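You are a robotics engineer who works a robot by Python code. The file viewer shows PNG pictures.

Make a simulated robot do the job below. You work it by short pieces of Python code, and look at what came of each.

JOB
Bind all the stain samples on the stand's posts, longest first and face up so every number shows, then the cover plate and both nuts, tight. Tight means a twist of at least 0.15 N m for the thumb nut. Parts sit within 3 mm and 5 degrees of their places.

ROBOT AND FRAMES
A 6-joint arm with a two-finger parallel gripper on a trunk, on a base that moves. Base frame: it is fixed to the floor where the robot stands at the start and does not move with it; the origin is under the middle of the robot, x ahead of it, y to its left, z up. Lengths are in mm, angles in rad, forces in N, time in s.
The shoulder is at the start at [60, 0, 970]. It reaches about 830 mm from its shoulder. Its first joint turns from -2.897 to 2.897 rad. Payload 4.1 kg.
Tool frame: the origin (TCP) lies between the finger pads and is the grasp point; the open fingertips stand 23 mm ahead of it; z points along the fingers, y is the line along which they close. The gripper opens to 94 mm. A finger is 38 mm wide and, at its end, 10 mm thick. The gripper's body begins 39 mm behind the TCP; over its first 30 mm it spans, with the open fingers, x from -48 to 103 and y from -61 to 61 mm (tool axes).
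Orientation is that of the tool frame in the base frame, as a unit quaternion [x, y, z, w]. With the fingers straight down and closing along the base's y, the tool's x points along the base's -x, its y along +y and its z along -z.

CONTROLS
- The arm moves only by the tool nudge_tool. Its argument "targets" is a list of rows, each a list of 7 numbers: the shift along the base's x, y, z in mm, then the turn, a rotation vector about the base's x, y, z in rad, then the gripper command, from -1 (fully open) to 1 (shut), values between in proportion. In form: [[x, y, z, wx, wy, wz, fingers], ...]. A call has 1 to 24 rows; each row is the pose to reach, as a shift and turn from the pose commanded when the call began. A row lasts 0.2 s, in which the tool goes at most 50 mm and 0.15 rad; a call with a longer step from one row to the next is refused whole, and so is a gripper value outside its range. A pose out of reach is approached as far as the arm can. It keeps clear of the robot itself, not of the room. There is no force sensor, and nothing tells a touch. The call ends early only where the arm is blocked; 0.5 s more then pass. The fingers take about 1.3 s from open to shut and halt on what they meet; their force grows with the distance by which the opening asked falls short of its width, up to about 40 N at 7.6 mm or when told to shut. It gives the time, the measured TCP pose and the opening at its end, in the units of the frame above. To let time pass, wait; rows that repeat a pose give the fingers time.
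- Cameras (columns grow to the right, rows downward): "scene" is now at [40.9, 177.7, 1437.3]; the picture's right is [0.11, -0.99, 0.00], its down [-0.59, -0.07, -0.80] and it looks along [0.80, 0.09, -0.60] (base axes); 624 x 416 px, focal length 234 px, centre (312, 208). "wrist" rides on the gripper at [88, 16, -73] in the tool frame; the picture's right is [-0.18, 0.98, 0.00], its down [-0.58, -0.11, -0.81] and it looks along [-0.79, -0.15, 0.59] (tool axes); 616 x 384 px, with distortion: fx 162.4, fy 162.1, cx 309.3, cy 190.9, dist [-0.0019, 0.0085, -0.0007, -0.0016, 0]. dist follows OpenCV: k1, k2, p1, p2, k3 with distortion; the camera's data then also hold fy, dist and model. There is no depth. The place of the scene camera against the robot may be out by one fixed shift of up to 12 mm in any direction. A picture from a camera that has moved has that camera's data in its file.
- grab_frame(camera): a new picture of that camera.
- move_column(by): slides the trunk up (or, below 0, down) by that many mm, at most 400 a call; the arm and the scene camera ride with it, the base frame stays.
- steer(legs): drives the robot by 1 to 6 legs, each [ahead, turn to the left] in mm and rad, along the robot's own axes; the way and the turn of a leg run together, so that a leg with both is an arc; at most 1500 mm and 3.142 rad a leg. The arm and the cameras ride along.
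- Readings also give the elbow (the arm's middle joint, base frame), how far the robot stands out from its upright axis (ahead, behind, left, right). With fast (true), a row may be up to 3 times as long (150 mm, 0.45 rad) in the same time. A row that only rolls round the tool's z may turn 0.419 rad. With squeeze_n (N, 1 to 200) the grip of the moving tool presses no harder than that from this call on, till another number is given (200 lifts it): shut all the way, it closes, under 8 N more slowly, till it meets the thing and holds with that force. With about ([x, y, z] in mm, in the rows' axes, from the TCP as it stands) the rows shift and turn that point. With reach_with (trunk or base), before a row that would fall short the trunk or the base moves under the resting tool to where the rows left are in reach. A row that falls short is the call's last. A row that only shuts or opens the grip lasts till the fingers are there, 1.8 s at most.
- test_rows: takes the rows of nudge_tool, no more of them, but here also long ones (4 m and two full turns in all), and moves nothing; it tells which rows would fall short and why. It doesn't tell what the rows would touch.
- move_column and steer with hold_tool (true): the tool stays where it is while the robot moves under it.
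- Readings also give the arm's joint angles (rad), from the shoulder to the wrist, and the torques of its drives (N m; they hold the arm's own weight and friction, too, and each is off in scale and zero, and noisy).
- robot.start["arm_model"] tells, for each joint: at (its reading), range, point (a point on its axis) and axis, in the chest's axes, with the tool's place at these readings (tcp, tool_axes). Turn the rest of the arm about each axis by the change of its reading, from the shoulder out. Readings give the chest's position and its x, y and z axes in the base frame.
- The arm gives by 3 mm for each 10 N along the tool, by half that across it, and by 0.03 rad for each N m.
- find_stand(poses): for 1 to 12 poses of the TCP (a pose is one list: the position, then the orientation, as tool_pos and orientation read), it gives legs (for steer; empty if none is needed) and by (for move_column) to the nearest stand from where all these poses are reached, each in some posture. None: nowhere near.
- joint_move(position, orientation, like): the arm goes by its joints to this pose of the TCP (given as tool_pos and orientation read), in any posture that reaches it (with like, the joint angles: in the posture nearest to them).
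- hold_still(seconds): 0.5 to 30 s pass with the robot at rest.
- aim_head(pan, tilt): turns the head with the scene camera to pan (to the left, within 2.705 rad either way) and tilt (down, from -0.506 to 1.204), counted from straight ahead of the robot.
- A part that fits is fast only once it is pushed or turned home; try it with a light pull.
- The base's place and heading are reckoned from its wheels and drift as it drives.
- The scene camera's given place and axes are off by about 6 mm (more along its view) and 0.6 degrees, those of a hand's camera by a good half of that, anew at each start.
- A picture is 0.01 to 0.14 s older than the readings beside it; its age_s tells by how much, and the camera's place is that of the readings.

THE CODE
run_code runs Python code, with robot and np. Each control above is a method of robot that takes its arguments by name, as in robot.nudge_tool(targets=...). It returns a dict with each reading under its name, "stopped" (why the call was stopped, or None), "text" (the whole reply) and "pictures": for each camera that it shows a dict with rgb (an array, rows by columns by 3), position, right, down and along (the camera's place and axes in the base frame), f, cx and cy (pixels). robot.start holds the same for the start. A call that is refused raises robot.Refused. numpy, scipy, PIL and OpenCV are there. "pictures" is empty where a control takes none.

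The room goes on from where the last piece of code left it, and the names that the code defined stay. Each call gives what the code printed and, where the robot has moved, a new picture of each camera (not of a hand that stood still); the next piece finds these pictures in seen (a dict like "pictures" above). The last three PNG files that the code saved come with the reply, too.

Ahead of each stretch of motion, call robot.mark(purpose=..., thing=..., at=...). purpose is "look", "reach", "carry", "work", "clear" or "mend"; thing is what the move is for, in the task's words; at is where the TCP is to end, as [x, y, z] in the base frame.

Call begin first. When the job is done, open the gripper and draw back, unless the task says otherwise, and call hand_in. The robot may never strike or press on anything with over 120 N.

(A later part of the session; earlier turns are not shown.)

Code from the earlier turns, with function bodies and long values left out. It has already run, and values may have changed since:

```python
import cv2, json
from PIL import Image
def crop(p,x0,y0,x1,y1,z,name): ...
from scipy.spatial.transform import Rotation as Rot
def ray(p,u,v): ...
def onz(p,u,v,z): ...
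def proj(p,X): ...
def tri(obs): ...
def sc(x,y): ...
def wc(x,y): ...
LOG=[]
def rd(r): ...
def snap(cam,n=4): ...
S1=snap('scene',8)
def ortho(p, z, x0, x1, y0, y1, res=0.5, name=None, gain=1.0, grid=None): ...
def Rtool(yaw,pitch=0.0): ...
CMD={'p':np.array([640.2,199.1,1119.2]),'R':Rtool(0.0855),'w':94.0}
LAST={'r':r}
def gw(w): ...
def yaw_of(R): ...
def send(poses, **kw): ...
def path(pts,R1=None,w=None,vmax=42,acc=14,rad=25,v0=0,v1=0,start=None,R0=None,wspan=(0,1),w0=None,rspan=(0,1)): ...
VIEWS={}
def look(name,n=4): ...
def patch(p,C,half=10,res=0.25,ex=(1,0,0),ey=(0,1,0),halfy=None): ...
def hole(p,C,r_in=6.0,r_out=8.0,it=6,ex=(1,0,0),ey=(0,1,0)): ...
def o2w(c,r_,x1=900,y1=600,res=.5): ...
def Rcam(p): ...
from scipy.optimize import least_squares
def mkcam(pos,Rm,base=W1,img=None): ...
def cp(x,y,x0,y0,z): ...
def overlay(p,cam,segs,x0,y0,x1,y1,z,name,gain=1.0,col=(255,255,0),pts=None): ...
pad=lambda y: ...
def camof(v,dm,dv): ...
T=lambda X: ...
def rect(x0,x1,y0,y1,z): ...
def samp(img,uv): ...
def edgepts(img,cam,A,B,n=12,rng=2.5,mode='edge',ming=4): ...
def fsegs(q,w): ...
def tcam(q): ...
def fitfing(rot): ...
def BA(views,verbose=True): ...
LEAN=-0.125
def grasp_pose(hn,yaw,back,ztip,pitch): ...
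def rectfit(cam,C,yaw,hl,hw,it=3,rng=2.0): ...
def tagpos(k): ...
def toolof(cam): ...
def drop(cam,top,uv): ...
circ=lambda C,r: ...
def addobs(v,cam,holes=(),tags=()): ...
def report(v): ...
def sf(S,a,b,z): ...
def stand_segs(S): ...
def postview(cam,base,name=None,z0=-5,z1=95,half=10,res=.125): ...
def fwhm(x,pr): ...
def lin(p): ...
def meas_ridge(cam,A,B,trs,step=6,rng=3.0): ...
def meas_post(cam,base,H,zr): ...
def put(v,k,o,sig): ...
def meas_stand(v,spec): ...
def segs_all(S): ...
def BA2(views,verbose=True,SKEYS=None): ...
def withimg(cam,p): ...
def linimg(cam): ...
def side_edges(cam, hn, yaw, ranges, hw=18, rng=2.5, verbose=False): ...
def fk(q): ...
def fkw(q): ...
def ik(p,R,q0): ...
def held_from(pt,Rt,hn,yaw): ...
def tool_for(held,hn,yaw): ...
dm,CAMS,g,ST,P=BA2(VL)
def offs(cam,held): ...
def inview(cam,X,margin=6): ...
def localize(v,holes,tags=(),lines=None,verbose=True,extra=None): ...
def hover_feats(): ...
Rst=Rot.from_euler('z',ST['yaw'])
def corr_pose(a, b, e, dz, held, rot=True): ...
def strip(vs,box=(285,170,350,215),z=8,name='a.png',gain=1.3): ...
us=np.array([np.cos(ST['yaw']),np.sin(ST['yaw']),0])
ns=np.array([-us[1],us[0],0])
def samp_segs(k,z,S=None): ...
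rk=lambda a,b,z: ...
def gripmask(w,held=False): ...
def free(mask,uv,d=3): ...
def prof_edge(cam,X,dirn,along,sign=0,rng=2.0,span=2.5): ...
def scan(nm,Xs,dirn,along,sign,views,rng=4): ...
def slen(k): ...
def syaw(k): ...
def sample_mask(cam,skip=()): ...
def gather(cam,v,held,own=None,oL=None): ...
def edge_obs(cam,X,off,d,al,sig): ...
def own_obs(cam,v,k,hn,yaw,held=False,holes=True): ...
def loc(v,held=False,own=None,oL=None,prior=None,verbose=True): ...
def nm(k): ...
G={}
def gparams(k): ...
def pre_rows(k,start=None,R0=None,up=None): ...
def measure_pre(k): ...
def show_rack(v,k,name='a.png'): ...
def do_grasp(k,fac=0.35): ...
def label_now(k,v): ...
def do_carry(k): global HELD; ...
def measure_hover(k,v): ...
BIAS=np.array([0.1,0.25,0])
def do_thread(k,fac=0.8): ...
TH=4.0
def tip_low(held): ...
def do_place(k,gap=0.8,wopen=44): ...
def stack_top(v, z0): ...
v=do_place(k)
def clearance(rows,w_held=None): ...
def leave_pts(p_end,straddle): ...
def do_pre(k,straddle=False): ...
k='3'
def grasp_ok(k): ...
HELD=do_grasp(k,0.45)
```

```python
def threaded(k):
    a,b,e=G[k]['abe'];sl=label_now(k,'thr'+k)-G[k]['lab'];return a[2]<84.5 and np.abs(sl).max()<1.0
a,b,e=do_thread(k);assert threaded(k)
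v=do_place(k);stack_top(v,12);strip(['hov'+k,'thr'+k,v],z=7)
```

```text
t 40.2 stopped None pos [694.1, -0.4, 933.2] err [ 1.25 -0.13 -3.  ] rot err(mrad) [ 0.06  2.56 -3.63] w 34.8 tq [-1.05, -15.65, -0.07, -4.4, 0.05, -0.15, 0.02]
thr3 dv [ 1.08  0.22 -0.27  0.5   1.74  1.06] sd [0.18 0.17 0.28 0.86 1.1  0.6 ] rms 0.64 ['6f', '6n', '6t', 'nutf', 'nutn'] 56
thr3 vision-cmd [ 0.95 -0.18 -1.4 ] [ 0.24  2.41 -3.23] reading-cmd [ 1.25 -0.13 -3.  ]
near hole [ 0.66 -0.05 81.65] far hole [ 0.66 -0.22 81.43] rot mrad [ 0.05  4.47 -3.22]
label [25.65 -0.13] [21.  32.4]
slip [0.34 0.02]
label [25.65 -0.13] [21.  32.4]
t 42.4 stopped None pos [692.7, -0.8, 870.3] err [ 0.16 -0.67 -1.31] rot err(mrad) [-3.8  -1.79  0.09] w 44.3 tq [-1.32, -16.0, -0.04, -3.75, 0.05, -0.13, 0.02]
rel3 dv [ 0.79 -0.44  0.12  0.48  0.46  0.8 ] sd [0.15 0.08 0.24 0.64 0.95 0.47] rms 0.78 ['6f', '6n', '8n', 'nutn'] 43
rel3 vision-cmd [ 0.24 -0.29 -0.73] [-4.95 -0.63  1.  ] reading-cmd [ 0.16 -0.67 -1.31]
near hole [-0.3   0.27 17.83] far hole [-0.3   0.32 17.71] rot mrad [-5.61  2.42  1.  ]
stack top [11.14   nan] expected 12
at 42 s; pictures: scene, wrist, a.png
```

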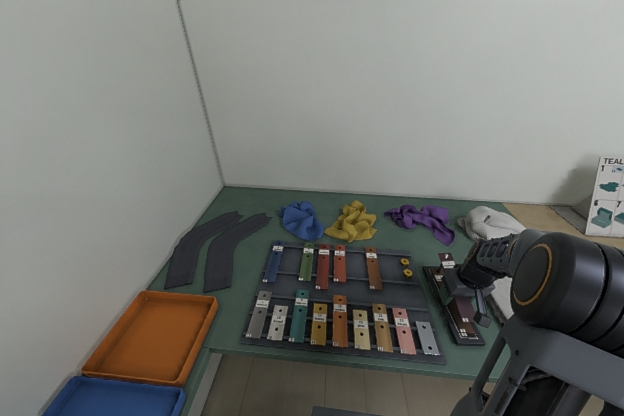

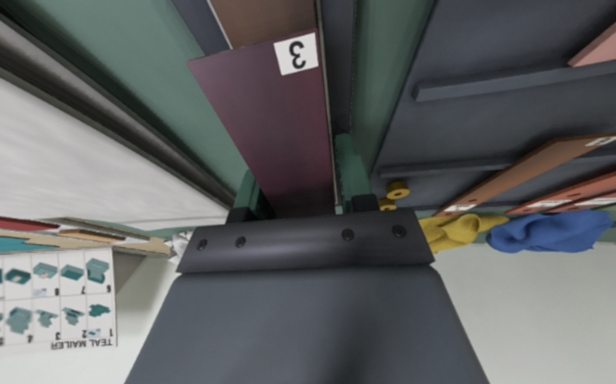

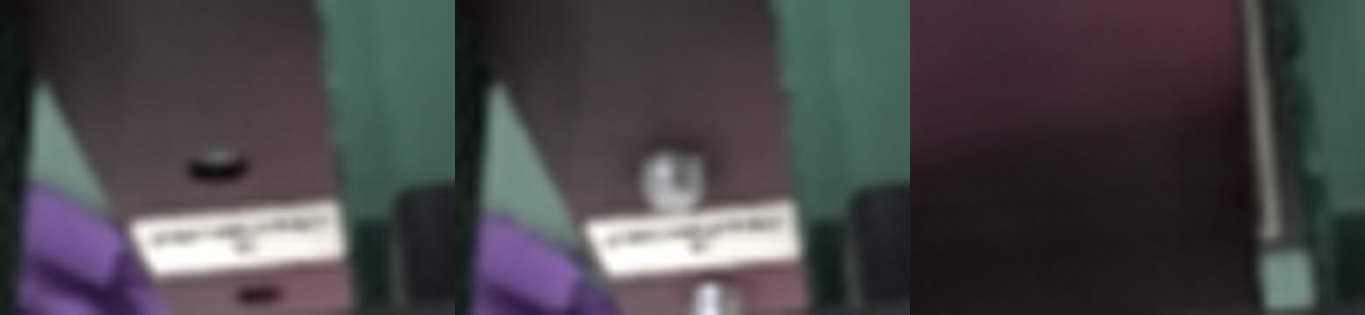

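```python
S3=snap('scene',8);VIEWS['S3']=S3
cs=dict(CAMS['S1']);cs['f32']=S3['f32'];cs['rgb']=S3['rgb'];print(S3['position'],S1['position'])
overlay(cs,cs,[np.array(stand_segs(ST)[k_]) for k_ in('pN','pF')],410,235,510,355,9,'a.png',2.0,col=(255,0,0))
crop({'rgb':np.clip(VIEWS['rel3']['f32']*1.8,0,255).astype(np.uint8)},160,0,420,240,4,'b.png')
c_=CAMS['rel3'];print(c_['position'],Rst.inv().apply(c_['position']-sf(ST,0,0,0)))
```

```text
[ 258.6  313.1 1437.2] [ 258.7  313.1 1437.3]
[597.06   1.37 930.65] [-142.76   19.17   94.62]
at 42 s; pictures: a.png, b.png
```

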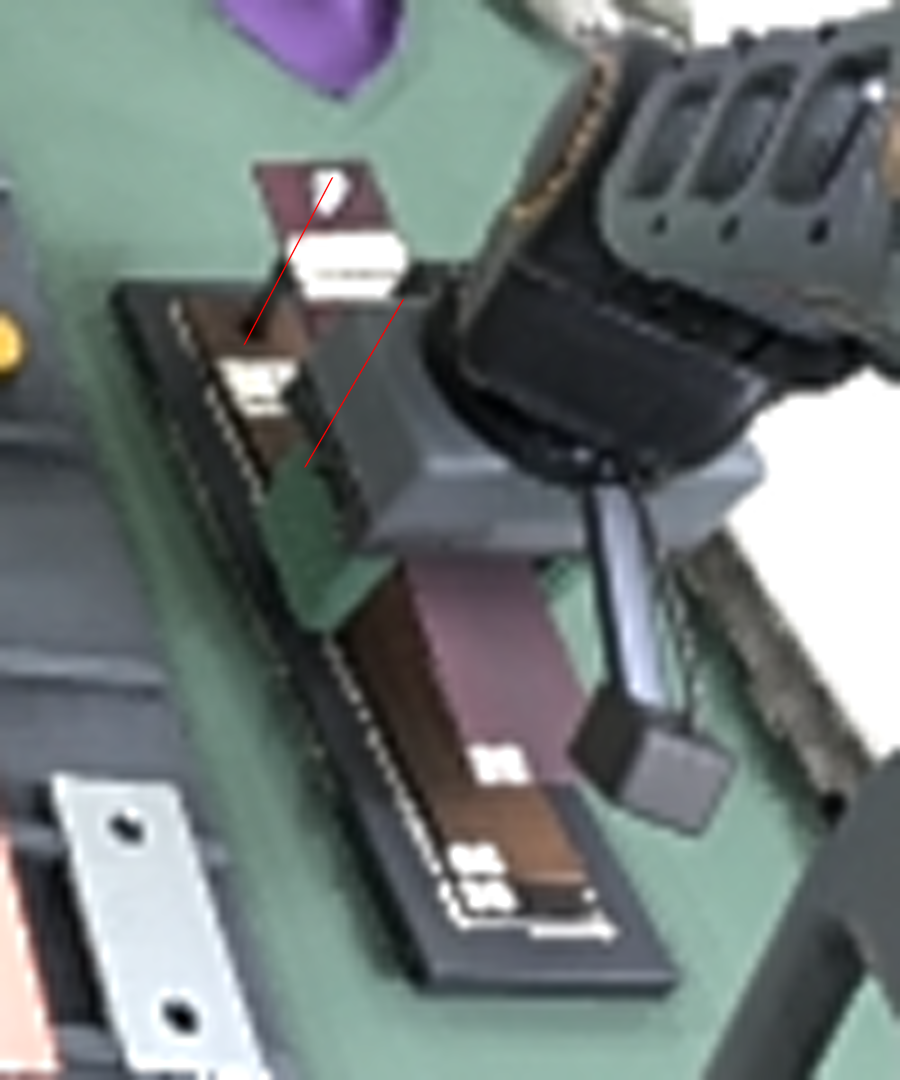

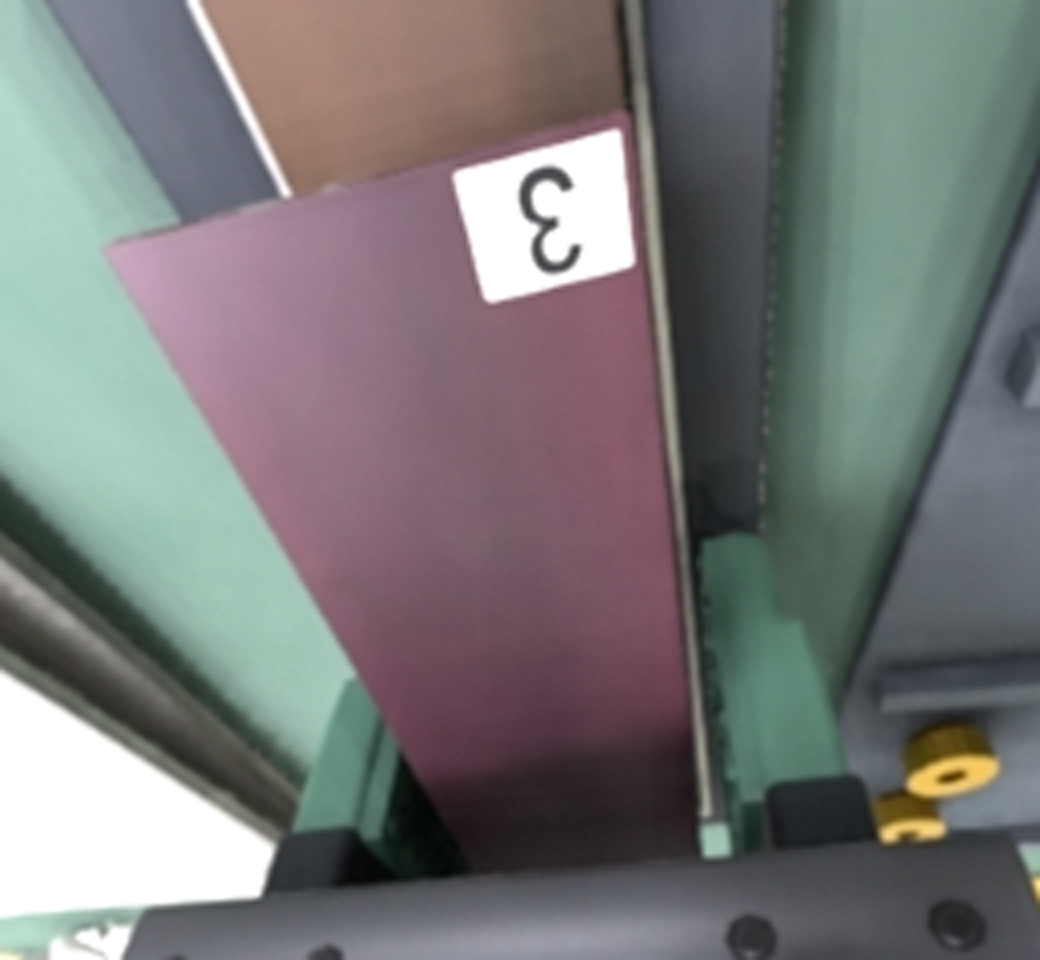

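```python
c_=CAMS['rel3'];L3=130
def spose(x):
    # near hole top: a,b,z in the stand frame; yaw, pitch (far end up +), roll
    return sf(ST,x[0],x[1],x[2]),Rst*Rot.from_euler('z',x[3])*Rot.from_euler('y',-x[4])*Rot.from_euler('x',x[5])
bb=lambda x,y:cp(x,y,160,0,4);aa=lambda x,y:cp(x,y,410,235,9)
def res(x):
    o,R=spose(x);W=lambda X:o+R.apply(np.array(X,float));e=[]
    e.append((proj(c_,W([[-L3,-18,0],[-L3,18,0]]))-[bb(108,248),bb(632,120)]).ravel()/.7)
    for uv,y in((bb(468,868),-18),(bb(300,585),-18),(bb(700,820),18),(bb(668,450),18)):
        A,B=proj(c_,W([[-L3,y,0],[-40,y,0]]));d=(B-A)/np.linalg.norm(B-A);e.append([((uv-A)[0]*d[1]-(uv-A)[1]*d[0])/.5])
    e.append((proj(cs,W([[64,18,0],[64,-18,0],[25,0,0],[-L3+4.2,11.6,0]]))-[aa(252,162),aa(368,160),aa(345,265),aa(502,763)]).ravel()/.7)
    e.append([x[0]/.5,x[1]/.5,x[3]/.01]);return np.concatenate(e)
f=least_squares(res,[0,0,70,0,.2,0]);print(f.x.round(3),f.fun.round(1));X3=f.x
o,R=spose(X3);print('far hole z',X3[2]+50*np.sin(X3[4]),'tail z',X3[2]-L3*np.sin(X3[4]))
ims=[]
for v,a_ in(('pre3',0),('pre3',50),('W3',50),('W4',50)):
    im=np.clip(postview(CAMS[v],sf(ST,a_,0,0),z0=50,z1=92,half=8,res=.05)*1.5,0,255).astype(np.uint8).copy()
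    for z in(55,65,75,85): im[int((92-z)*20),::8]=(255,0,0)
    for y in(-4,4): im[::8,int((8+y)*20)]=(255,0,0)
    ims.append(im)
Image.fromarray(np.hstack(ims)).save('a.png')
crop({'rgb':np.clip(VIEWS['pre3']['f32']*1.5,0,255).astype(np.uint8)},0,130,190,280,7,'b.png')
```

```text
[ 0.11  0.19 69.08 -0.01  0.23 -0.15] [-1.   0.6  0.8 -0.3 -0.5 -1.1 -0.3  1.2  0.6 -0.5  0.3 -1.   1.3 -0.4 -0.8 -0.2  0.2  0.4 -1. ]
far hole z 80.22532067878261 tail z 40.099454081189236
at 42 s; pictures: a.png, b.png
```

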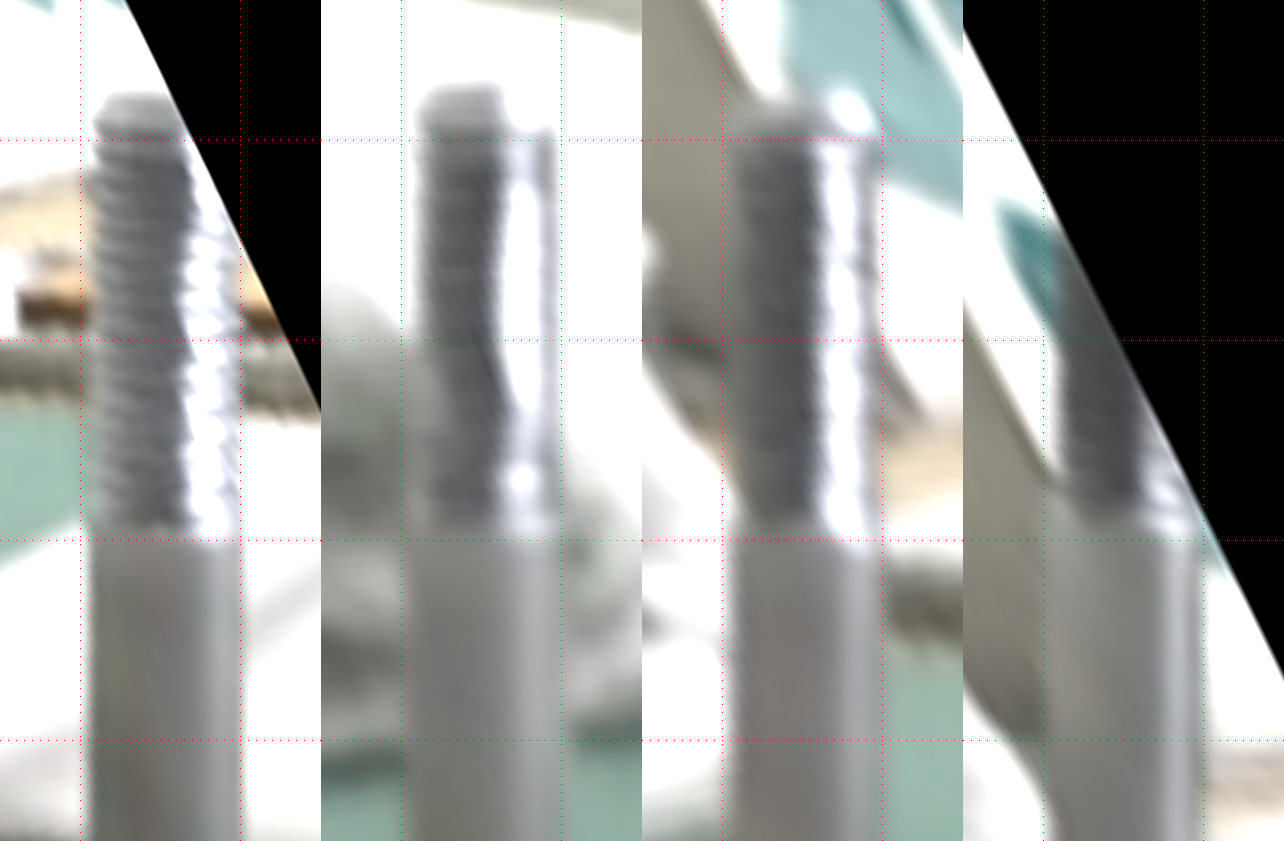

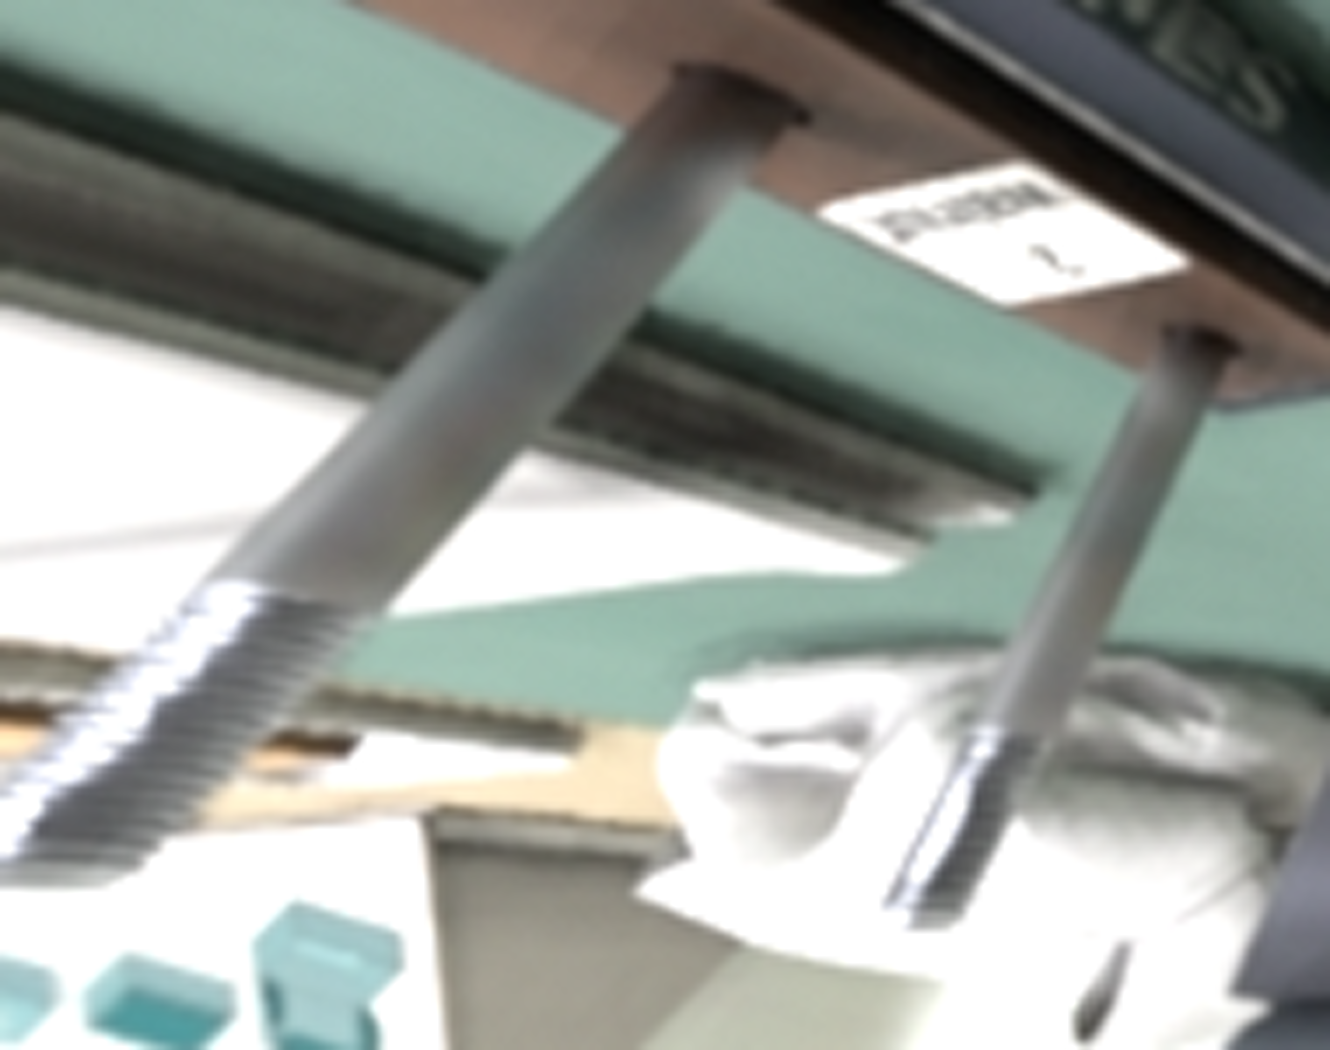

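```python
def shift(v1,v2,box):
    x0,y0,x1,y1=box;A=VIEWS[v1]['f32'][y0:y1,x0:x1].mean(2);B=VIEWS[v2]['f32'][y0-3 if y0>=3 else y0:y1+3,x0-3:x1+3].mean(2)
    M=np.array([[1,0,3],[0,1,3 if y0>=3 else 0]],np.float32);cc,M=cv2.findTransformECC(A,B,M,cv2.MOTION_TRANSLATION,(3,100,1e-6),None,1)
    return np.round([M[0,2]-3,M[1,2]-(3 if y0>=3 else 0),cc],3)
for v1,v2 in(('grip3','hov3'),('hov3','thr3')):
    print(v1,v2,'tag',shift(v1,v2,(270,4,306,32)),'label R',shift(v1,v2,(324,196,332,210)),'label L',shift(v1,v2,(304,198,310,212)))
for v1,v2 in(('grip2','hov2'),('hov2','thr2'),('W8','W9'),('W9','W10'),('W10','W11')):
    print(v1,v2,'label R',shift(v1,v2,(324,194,332,210)),'label L',shift(v1,v2,(304,196,310,212)))
strip(['hov3','thr3'],(295,180,340,218),14)
for L in LOG[-4:]: print(L['cmd'],L['r']['joint angles'],L['r']['joint torques'])
```

```text
grip3 hov3 tag [-0.02  0.11  1.  ] label R [-0.05  0.01  1.  ] label L [-0.01  0.05  0.99]
hov3 thr3 tag [-0.08 -0.12  1.  ] label R [0.58 0.06 1.  ] label L [0.07 0.12 1.  ]
grip2 hov2 label R [0.23 0.08 1.  ] label L [0.02 0.12 0.99]
hov2 thr2 label R [ 0.05 -0.01  1.  ] label L [-0.05  0.    0.99]
W8 W9 label R [ 0.12 -0.02  1.  ] label L [ 0.02 -0.02  0.99]
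W9 W10 label R [-0.11  0.06  1.  ] label L [0.19 0.05 0.96]
W10 W11 label R [-0.04  0.01  1.  ] label L [ 0.03 -0.05  0.97]
[751.39 162.5  856.05] [0.037, 0.449, 0.0, 1.876, 0.012, 0.693, -0.07] [-1.14, -18.67, -0.02, -3.98, -0.07, -0.09, 0.06]
[692.29   0.02 947.74] [0.442, 0.201, 0.0, 1.922, 0.077, 0.916, -0.578] [-1.38, -15.47, 0.13, -4.57, -0.06, -0.12, 0.12]
[692.85  -0.27 936.2 ] [0.443, 0.225, 0.0, 1.932, 0.079, 0.883, -0.581] [-1.05, -15.65, -0.07, -4.4, 0.05, -0.15, 0.02]
[692.54  -0.13 871.61] [0.442, 0.33, 0.0, 2.005, 0.089, 0.702, -0.604] [-1.32, -16.0, -0.04, -3.75, 0.05, -0.13, 0.02]
at 42 s; pictures: a.png
```

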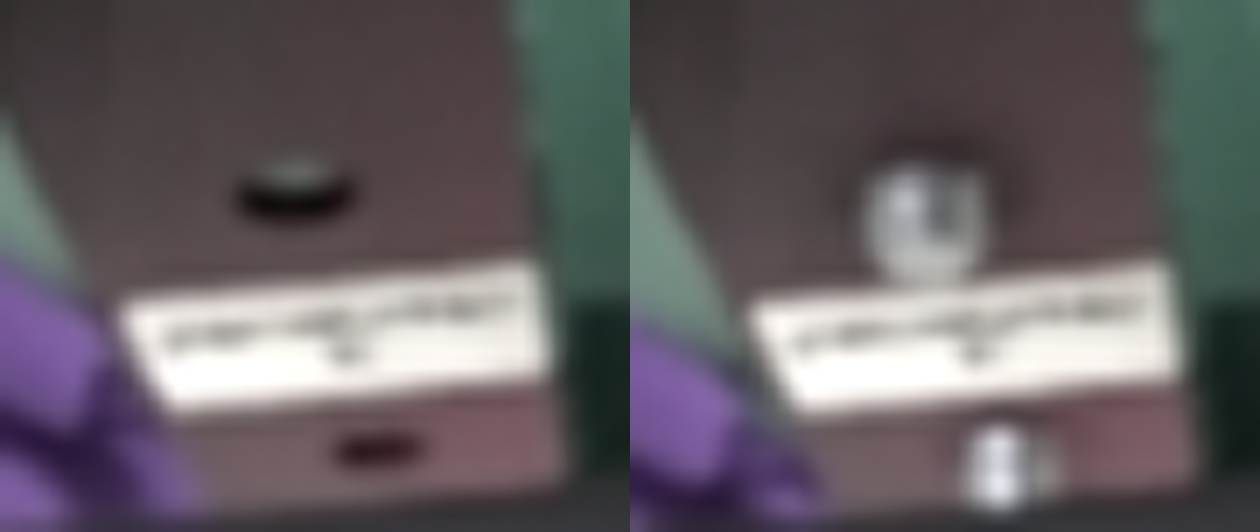

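```python
H3=(np.array([0,0,0.]),None)
def grip_on(o,Rs,back,depth,lean):
    R=Rs*Rtool(0,lean);F=o+Rs.apply([-back,0,-depth]);return F-R.apply([0,0,23]),R
Rs=Rst*Rot.from_euler('y',-0.225);o=sf(ST,0.6,0,69.1)
p,R=grip_on(o,Rs,45.5,6.5,LEAN);p=p-[0.6,-0.5,-1.5];print(p,CMD['p'])
rows=path([p],R,w=44,w0=44,vmax=14,acc=6);print(np.array(clearance(rows)))
print(robot.test_rows(targets=[list(map(float,p-CMD['p']))+list(map(float,(R*CMD['R'].inv()).as_rotvec()))+[gw(44)]])['text'])
robot.mark(purpose='mend',thing=nm('3'),at=list(map(float,p)))
send(rows)
look('m3a',4);c_=loc('m3a',oL=0.4,held=True)
o,R=spose(X3)
overlay(c_,c_,[o+R.apply([[-130,18,0],[64,18,0],[64,-18,0],[-130,-18,0],[-130,18,0]]),o+R.apply([[15,16,0],[35,16,0],[35,-16,0],[15,-16,0],[15,16,0]])],170,0,420,230,4.5,'a.png',1.6,col=(255,255,0))
```

```text
[690.97  -0.33 911.75] [692.54  -0.13 871.61]
[ 3.5  7.3 18.  28.9 28.8]
every row is in reach
t 43.8 stopped None pos [690.7, -0.3, 913.8] err [-0.27  0.03  2.05] rot err(mrad) [-3.48  0.57 -0.59] w 44.3 tq [-1.09, -13.62, 0.45, -4.5, 0.02, -0.13, 0.1]
m3a dv [ 2.33 -0.77 -1.46  0.09 -0.72 -0.78] sd [0.14 0.12 0.23 0.61 0.84 0.52] rms 0.90 ['6f', '6n', '6t', '8n', 'nutf', 'nutn'] 52
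m3a vision-cmd [0.53 0.22 1.22] [-3.12  1.2   1.64] reading-cmd [-0.27  0.03  2.05]
at 44 s; pictures: scene, wrist, a.png
```

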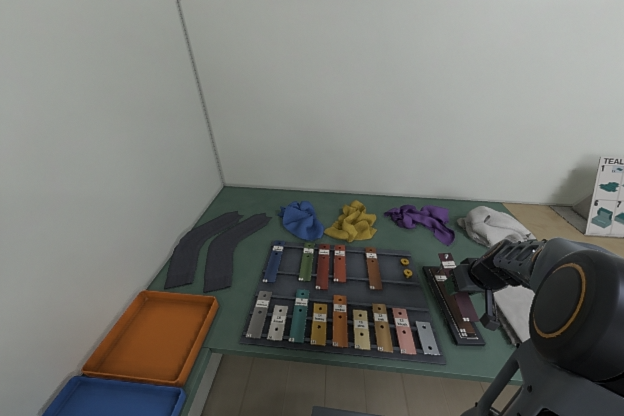

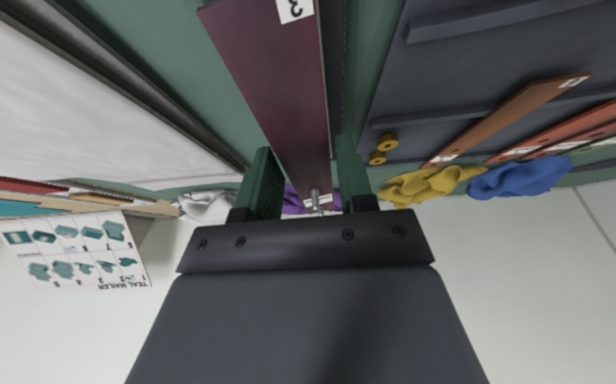

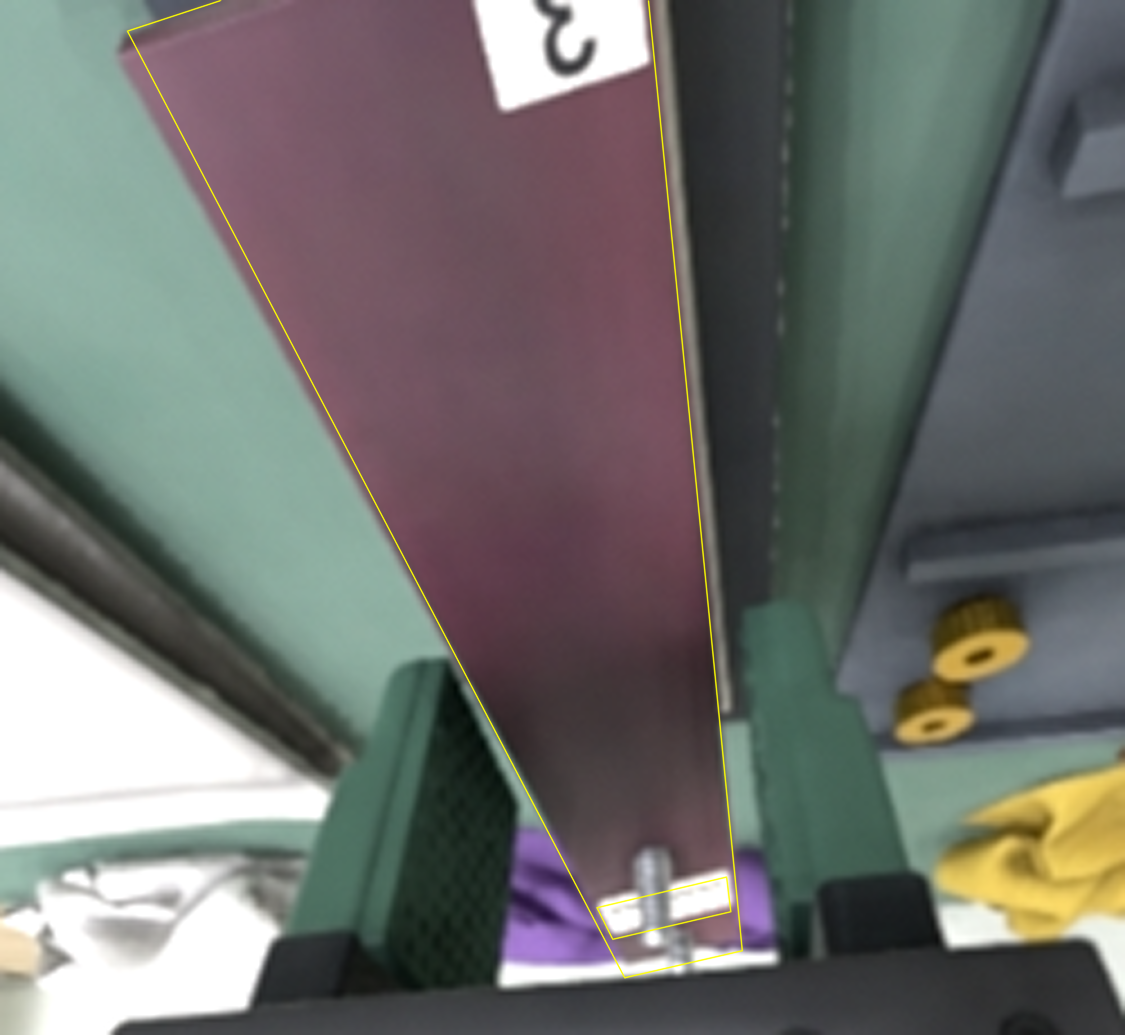

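```python
cm=CAMS['m3a'];cr=CAMS['rel3'];mm=lambda x,y:cp(x,y,170,0,4.5)
crop({'rgb':np.clip(cm['f32']*1.3,0,255).astype(np.uint8)},290,178,345,222,20,'b.png')
def fit_free(obs_edges,obs_pts,x0,pri):
    def res(x):
        o,R=spose(x);e=[]
        for cam,Xs,uv,nn,sg in obs_edges: e.append(((proj(cam,o+R.apply(Xs))-uv)*nn).sum(1)/sg)
        for cam,Xs,uv,sg in obs_pts: e.append((proj(cam,o+R.apply(Xs))-uv).ravel()/sg)
        e.append((x-x0)/pri);return np.concatenate(e)
    return least_squares(res,x0,loss='soft_l1',x_scale=[1,1,1,.01,.01,.01])
def seg_obs(cam,x,A,B,n=8,rng=2.0,sg=.3):
    o,R=spose(x);A=np.array(A,float);B=np.array(B,float);E_=edgepts(lin(cam),cam,o+R.apply(A),o+R.apply(B),n=n,rng=rng,ming=1.5)
    return [(cam,np.array([A+(B-A)*e[0] for e in E_]),np.array([e[1] for e in E_]),np.array([e[2] for e in E_]),sg)] if E_ else []
x=np.array([0.3,0.2,68.3,-0.005,0.21,-0.15]);x0=x.copy()
for it in range(4):
    rg=3 if it==0 else 1.5;ob=[]
    for cam in(cm,cr):
        ob+=seg_obs(cam,x,[-125,-18,0],[-70,-18,0],rng=rg)+seg_obs(cam,x,[-115,18,0],[-70,18,0],rng=rg)
        ob+=seg_obs(cam,x,[-122.1,7,0],[-122.1,16,0],4,rg)+seg_obs(cam,x,[-127,5.8,0],[-123,5.8,0],3,rg)
    ob+=seg_obs(cr,x,[-129.5,7,0],[-129.5,16,0],4,rg)
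    for b0,b1 in((-14,-7),(7,14)): ob+=seg_obs(cm,x,[15,b0,0],[15,b1,0],4,rg)+seg_obs(cm,x,[35,b0,0],[35,b1,0],4,rg)
    ob+=seg_obs(cm,x,[20,16,0],[30,16,0],2,rg)+seg_obs(cm,x,[20,-16,0],[30,-16,0],2,rg)
    f=fit_free(ob,[],x if it else x0,[.6,1,5,.03,.1,.1]);x=f.x;print(x.round(3),np.sqrt(np.mean(f.fun**2)))
X3=x;o,R=spose(x);pt,Rt=toolof(cm)
print('finger corners in the sample frame',R.inv().apply(pt+Rt.apply([[19,22,23],[-19,22,23],[19,-22,23],[-19,-22,23]])-o))
overlay(cm,cm,[o+R.apply([[-130,18,0],[64,18,0],[64,-18,0],[-130,-18,0],[-130,18,0]]),o+R.apply([[15,16,0],[35,16,0],[35,-16,0],[15,-16,0],[15,16,0]])],170,0,420,230,4.5,'a.png',1.6,col=(255,255,0))
```

```text
[-0.09  0.57 68.21 -0.01  0.19 -0.16] 4.317557545128199
[-0.21  0.47 68.35 -0.01  0.19 -0.17] 1.566599639642952
[-0.32  0.46 68.44 -0.01  0.18 -0.17] 1.6494349801667012
[-0.39  0.61 68.5  -0.02  0.18 -0.17] 1.8243349916334333
finger corners in the sample frame [[-62.68  22.23  -4.98]
 [-25.22  21.81   1.38]
 [-61.92 -21.15 -12.3 ]
 [-24.46 -21.57  -5.94]]
at 44 s; pictures: b.png, a.png
```

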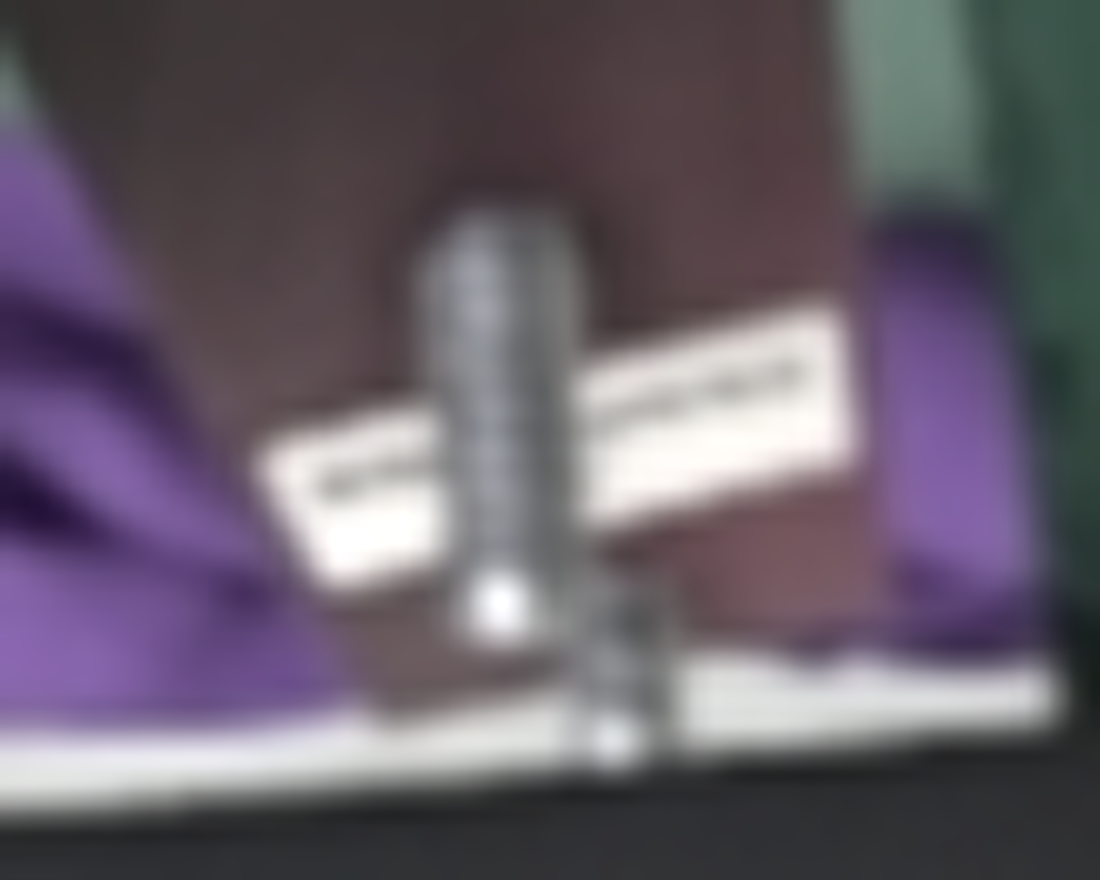

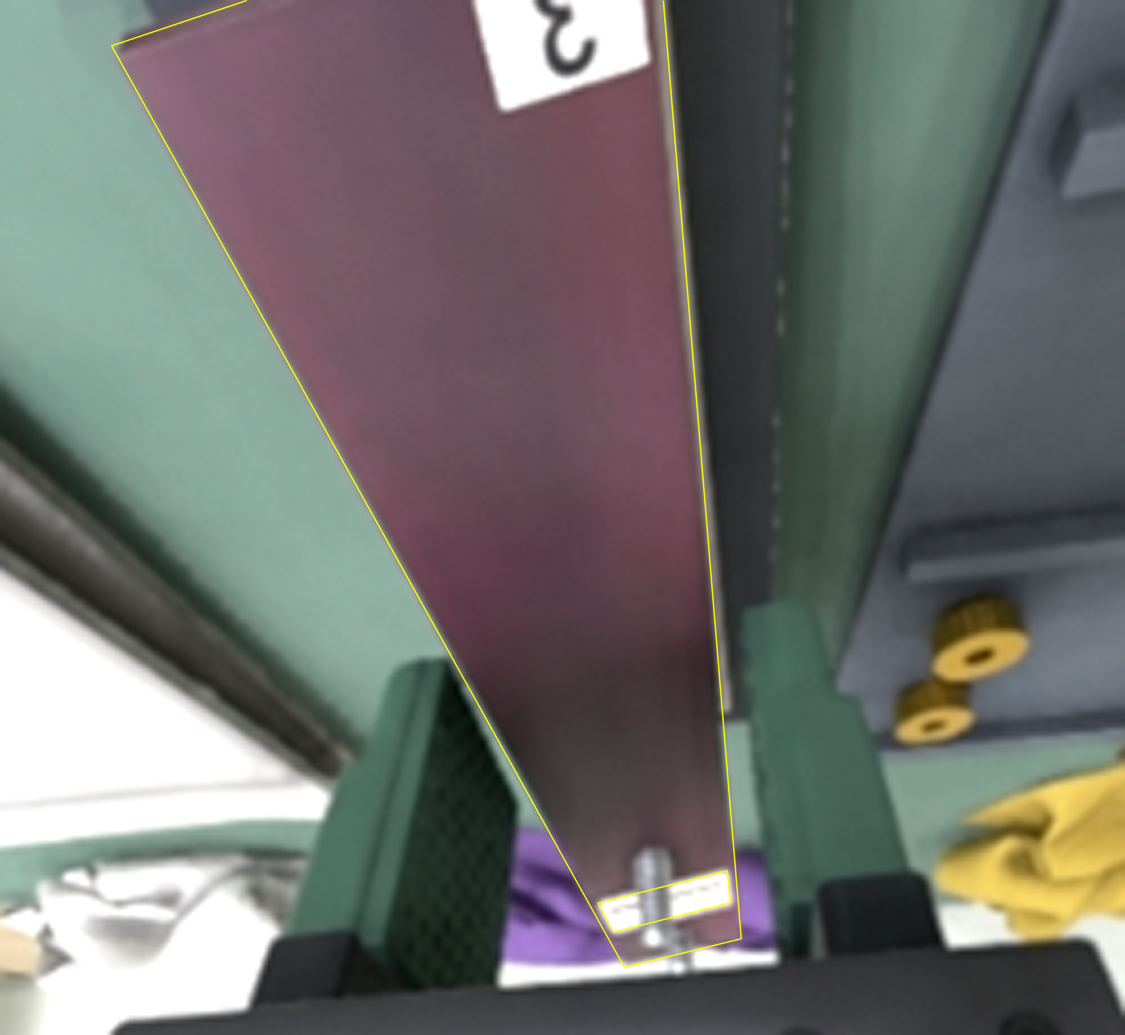

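```python
x=np.array([0,0.2,68.4,-0.005,0.19,-0.16])
for it in range(3):
    rg=1.5;ob=[]
    for cam in(cm,cr):
        ob+=seg_obs(cam,x,[-125,-18,0],[-70,-18,0],rng=2)
        ob+=seg_obs(cam,x,[-122.1,7,0],[-122.1,16,0],4,2.5)+seg_obs(cam,x,[-127,5.8,0],[-123,5.8,0],3,2.5)+seg_obs(cam,x,[-127,17.4,0],[-123,17.4,0],3,2.5)
    for b0,b1 in((-14,-7),(7,14)): ob+=seg_obs(cm,x,[15,b0,0],[15,b1,0],4,rg)+seg_obs(cm,x,[35,b0,0],[35,b1,0],4,rg)
    ob+=seg_obs(cm,x,[20,16,0],[30,16,0],2,rg)+seg_obs(cm,x,[20,-16,0],[30,-16,0],2,rg)
    f=fit_free(ob,[],x,[.6,1,5,.03,.1,.1]);x=f.x;print(x.round(3),np.sqrt(np.mean(f.fun**2)))
X3=x;o,Rs=spose(x)
p,R=grip_on(o,Rs,45.5,5.2,LEAN);p=p-[0.6,0,0];print(p,CMD['p'])
assert np.linalg.norm(p-CMD['p'])<12 and abs(x[5]+.16)<.04
robot.mark(purpose='mend',thing=nm('3'),at=list(map(float,p)))
# turn about the fingertips so that they stay beside the sample
def about_rows(pivot_t,p,R,fr,w):
    p0,R0=CMD['p'],CMD['R'];a0=p0+R0.apply(pivot_t);a1=p+R.apply(pivot_t);rv=(R*R0.inv()).as_rotvec();out=[]
    for f in fr:
        Rf=Rot.from_rotvec(rv*f)*R0;out.append((a0+(a1-a0)*f-Rf.apply(pivot_t),Rf,w))
    return out
send(about_rows([0,0,20],p,R,(.2,.55,.85,1),44))
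look('m3b',4);c_=loc('m3b',oL=0.4,held=True);pt,Rt=toolof(c_)
print('finger corners in the sample frame',Rs.inv().apply(pt+Rt.apply([[19,22,23],[-19,22,23],[19,-22,23],[-19,-22,23]])-o))
overlay(c_,c_,[o+Rs.apply([[-130,18,0],[64,18,0],[64,-18,0],[-130,-18,0],[-130,18,0]]),o+Rs.apply([[15,16,0],[35,16,0],[35,-16,0],[15,-16,0],[15,16,0]])],170,0,420,230,4.5,'a.png',1.6,col=(255,255,0))
```

```text
[ 0.52  0.3  67.97 -0.01  0.2  -0.17] 2.430530055881285
[ 0.65  0.26 67.9  -0.01  0.2  -0.16] 1.8733981181230506
[ 0.28  0.36 67.93 -0.01  0.2  -0.16] 2.310308017859083
[690.     2.49 911.49] [690.97  -0.33 911.75]
t 44.9 stopped None pos [691.0, 1.5, 909.8] err [ 1.   -0.99 -1.69] rot err(mrad) [ 2.49 -2.13 -0.62] w 44.3 tq [-1.18, -14.37, -0.17, -3.97, -0.11, -0.41, 0.05]
m3b dv [ 1.79 -0.75 -0.94  6.74  0.72 -0.62] sd [0.16 0.14 0.3  1.02 0.97 0.54] rms 1.20 ['6f', '6n', '8n', 'nutf', 'nutn'] 48
m3b vision-cmd [ 0.8  -1.15 -1.24] [ 6.53 -1.48  1.48] reading-cmd [ 1.   -0.99 -1.69]
finger corners in the sample frame [[-64.53  21.2   -8.86]
 [-26.84  21.16  -4.02]
 [-64.54 -22.8   -9.14]
 [-26.85 -22.83  -4.3 ]]
at 45 s; pictures: scene, wrist, a.png
```

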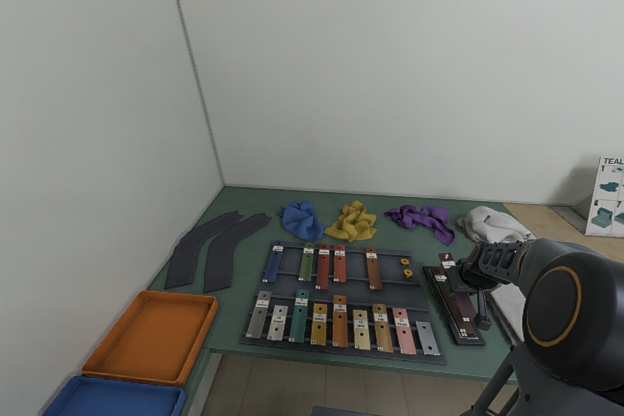

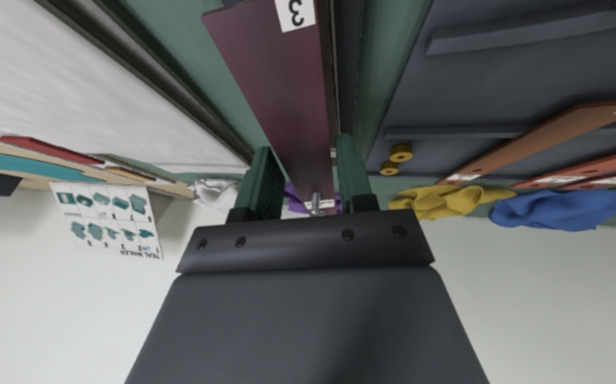

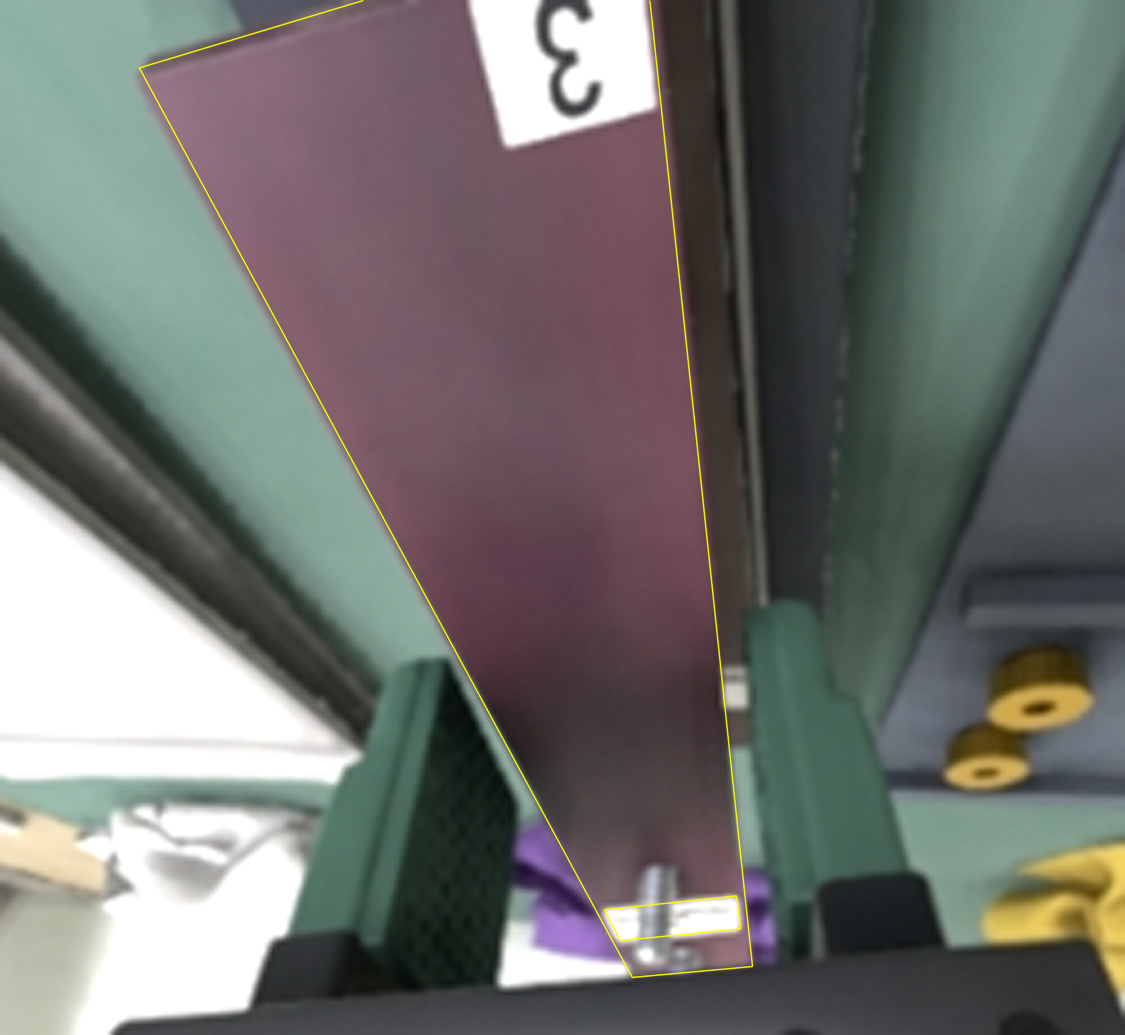

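```python
send([(CMD['p'],CMD['R'],0)],squeeze_n=25)
HELD=(Rt.inv().apply(o-pt)*[1,0,1]+[0,.15,0],Rt.inv()*Rs);print(HELD[0],HELD[1].as_matrix())
HELD=(HELD[0],Rtool(0,float(-np.arcsin(HELD[1].as_matrix()[2,0]))).inv());print(HELD[1].as_matrix())
p,R=tool_for(HELD,sf(ST,0,0,76.0),ST['yaw']);p=p-[0.6,-0.5,0]
piv=HELD[0]+HELD[1].apply([30,0,-2])
robot.mark(purpose='mend',thing=nm('3'),at=list(map(float,p)))
send(about_rows(piv,p,R,(.08,.22,.42,.62,.8,.93,1),0))
look('m3c',4);c_=loc('m3c',oL=0.3,held=True);a,b,e=offs(c_,HELD)
strip(['thr3','m3c'],(190,0,350,220),4)
```

```text
t 45.9 stopped None pos [690.8, 1.5, 909.8] err [ 0.8  -0.99 -1.69] rot err(mrad) [ 2.33 -0.17 -0.75] w 35.0 tq [-1.3, -13.28, -0.27, -4.19, -0.13, -0.21, 0.07]
[-46.15   0.15  22.29] [[-0.99  0.   -0.13]
 [ 0.    1.    0.01]
 [ 0.13  0.01 -0.99]]
[[-0.99  0.   -0.13]
 [ 0.    1.    0.  ]
 [ 0.13  0.   -0.99]]
t 47.7 stopped None pos [693.3, -0.0, 928.1] err [ 0.75  0.19 -0.17] rot err(mrad) [ 0.17  5.04 -2.29] w 35.0 tq [-1.35, -14.97, -0.32, -4.98, 0.27, -0.32, 0.04]
m3c dv [ 2.35 -0.03 -1.43 -1.48 -0.65 -1.88] sd [0.16 0.19 0.28 1.11 0.85 0.65] rms 0.72 ['6f', '6n', '6t', 'nutf', 'nutn'] 55
m3c vision-cmd [ 1.49 -0.36 -0.16] [-0.45  3.98 -0.25] reading-cmd [ 0.75  0.19 -0.17]
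near hole [ 0.83 -0.03 75.65] far hole [ 0.83 -0.04 75.45] rot mrad [ 0.27  4.   -0.25]
at 48 s; pictures: scene, wrist, a.png
```

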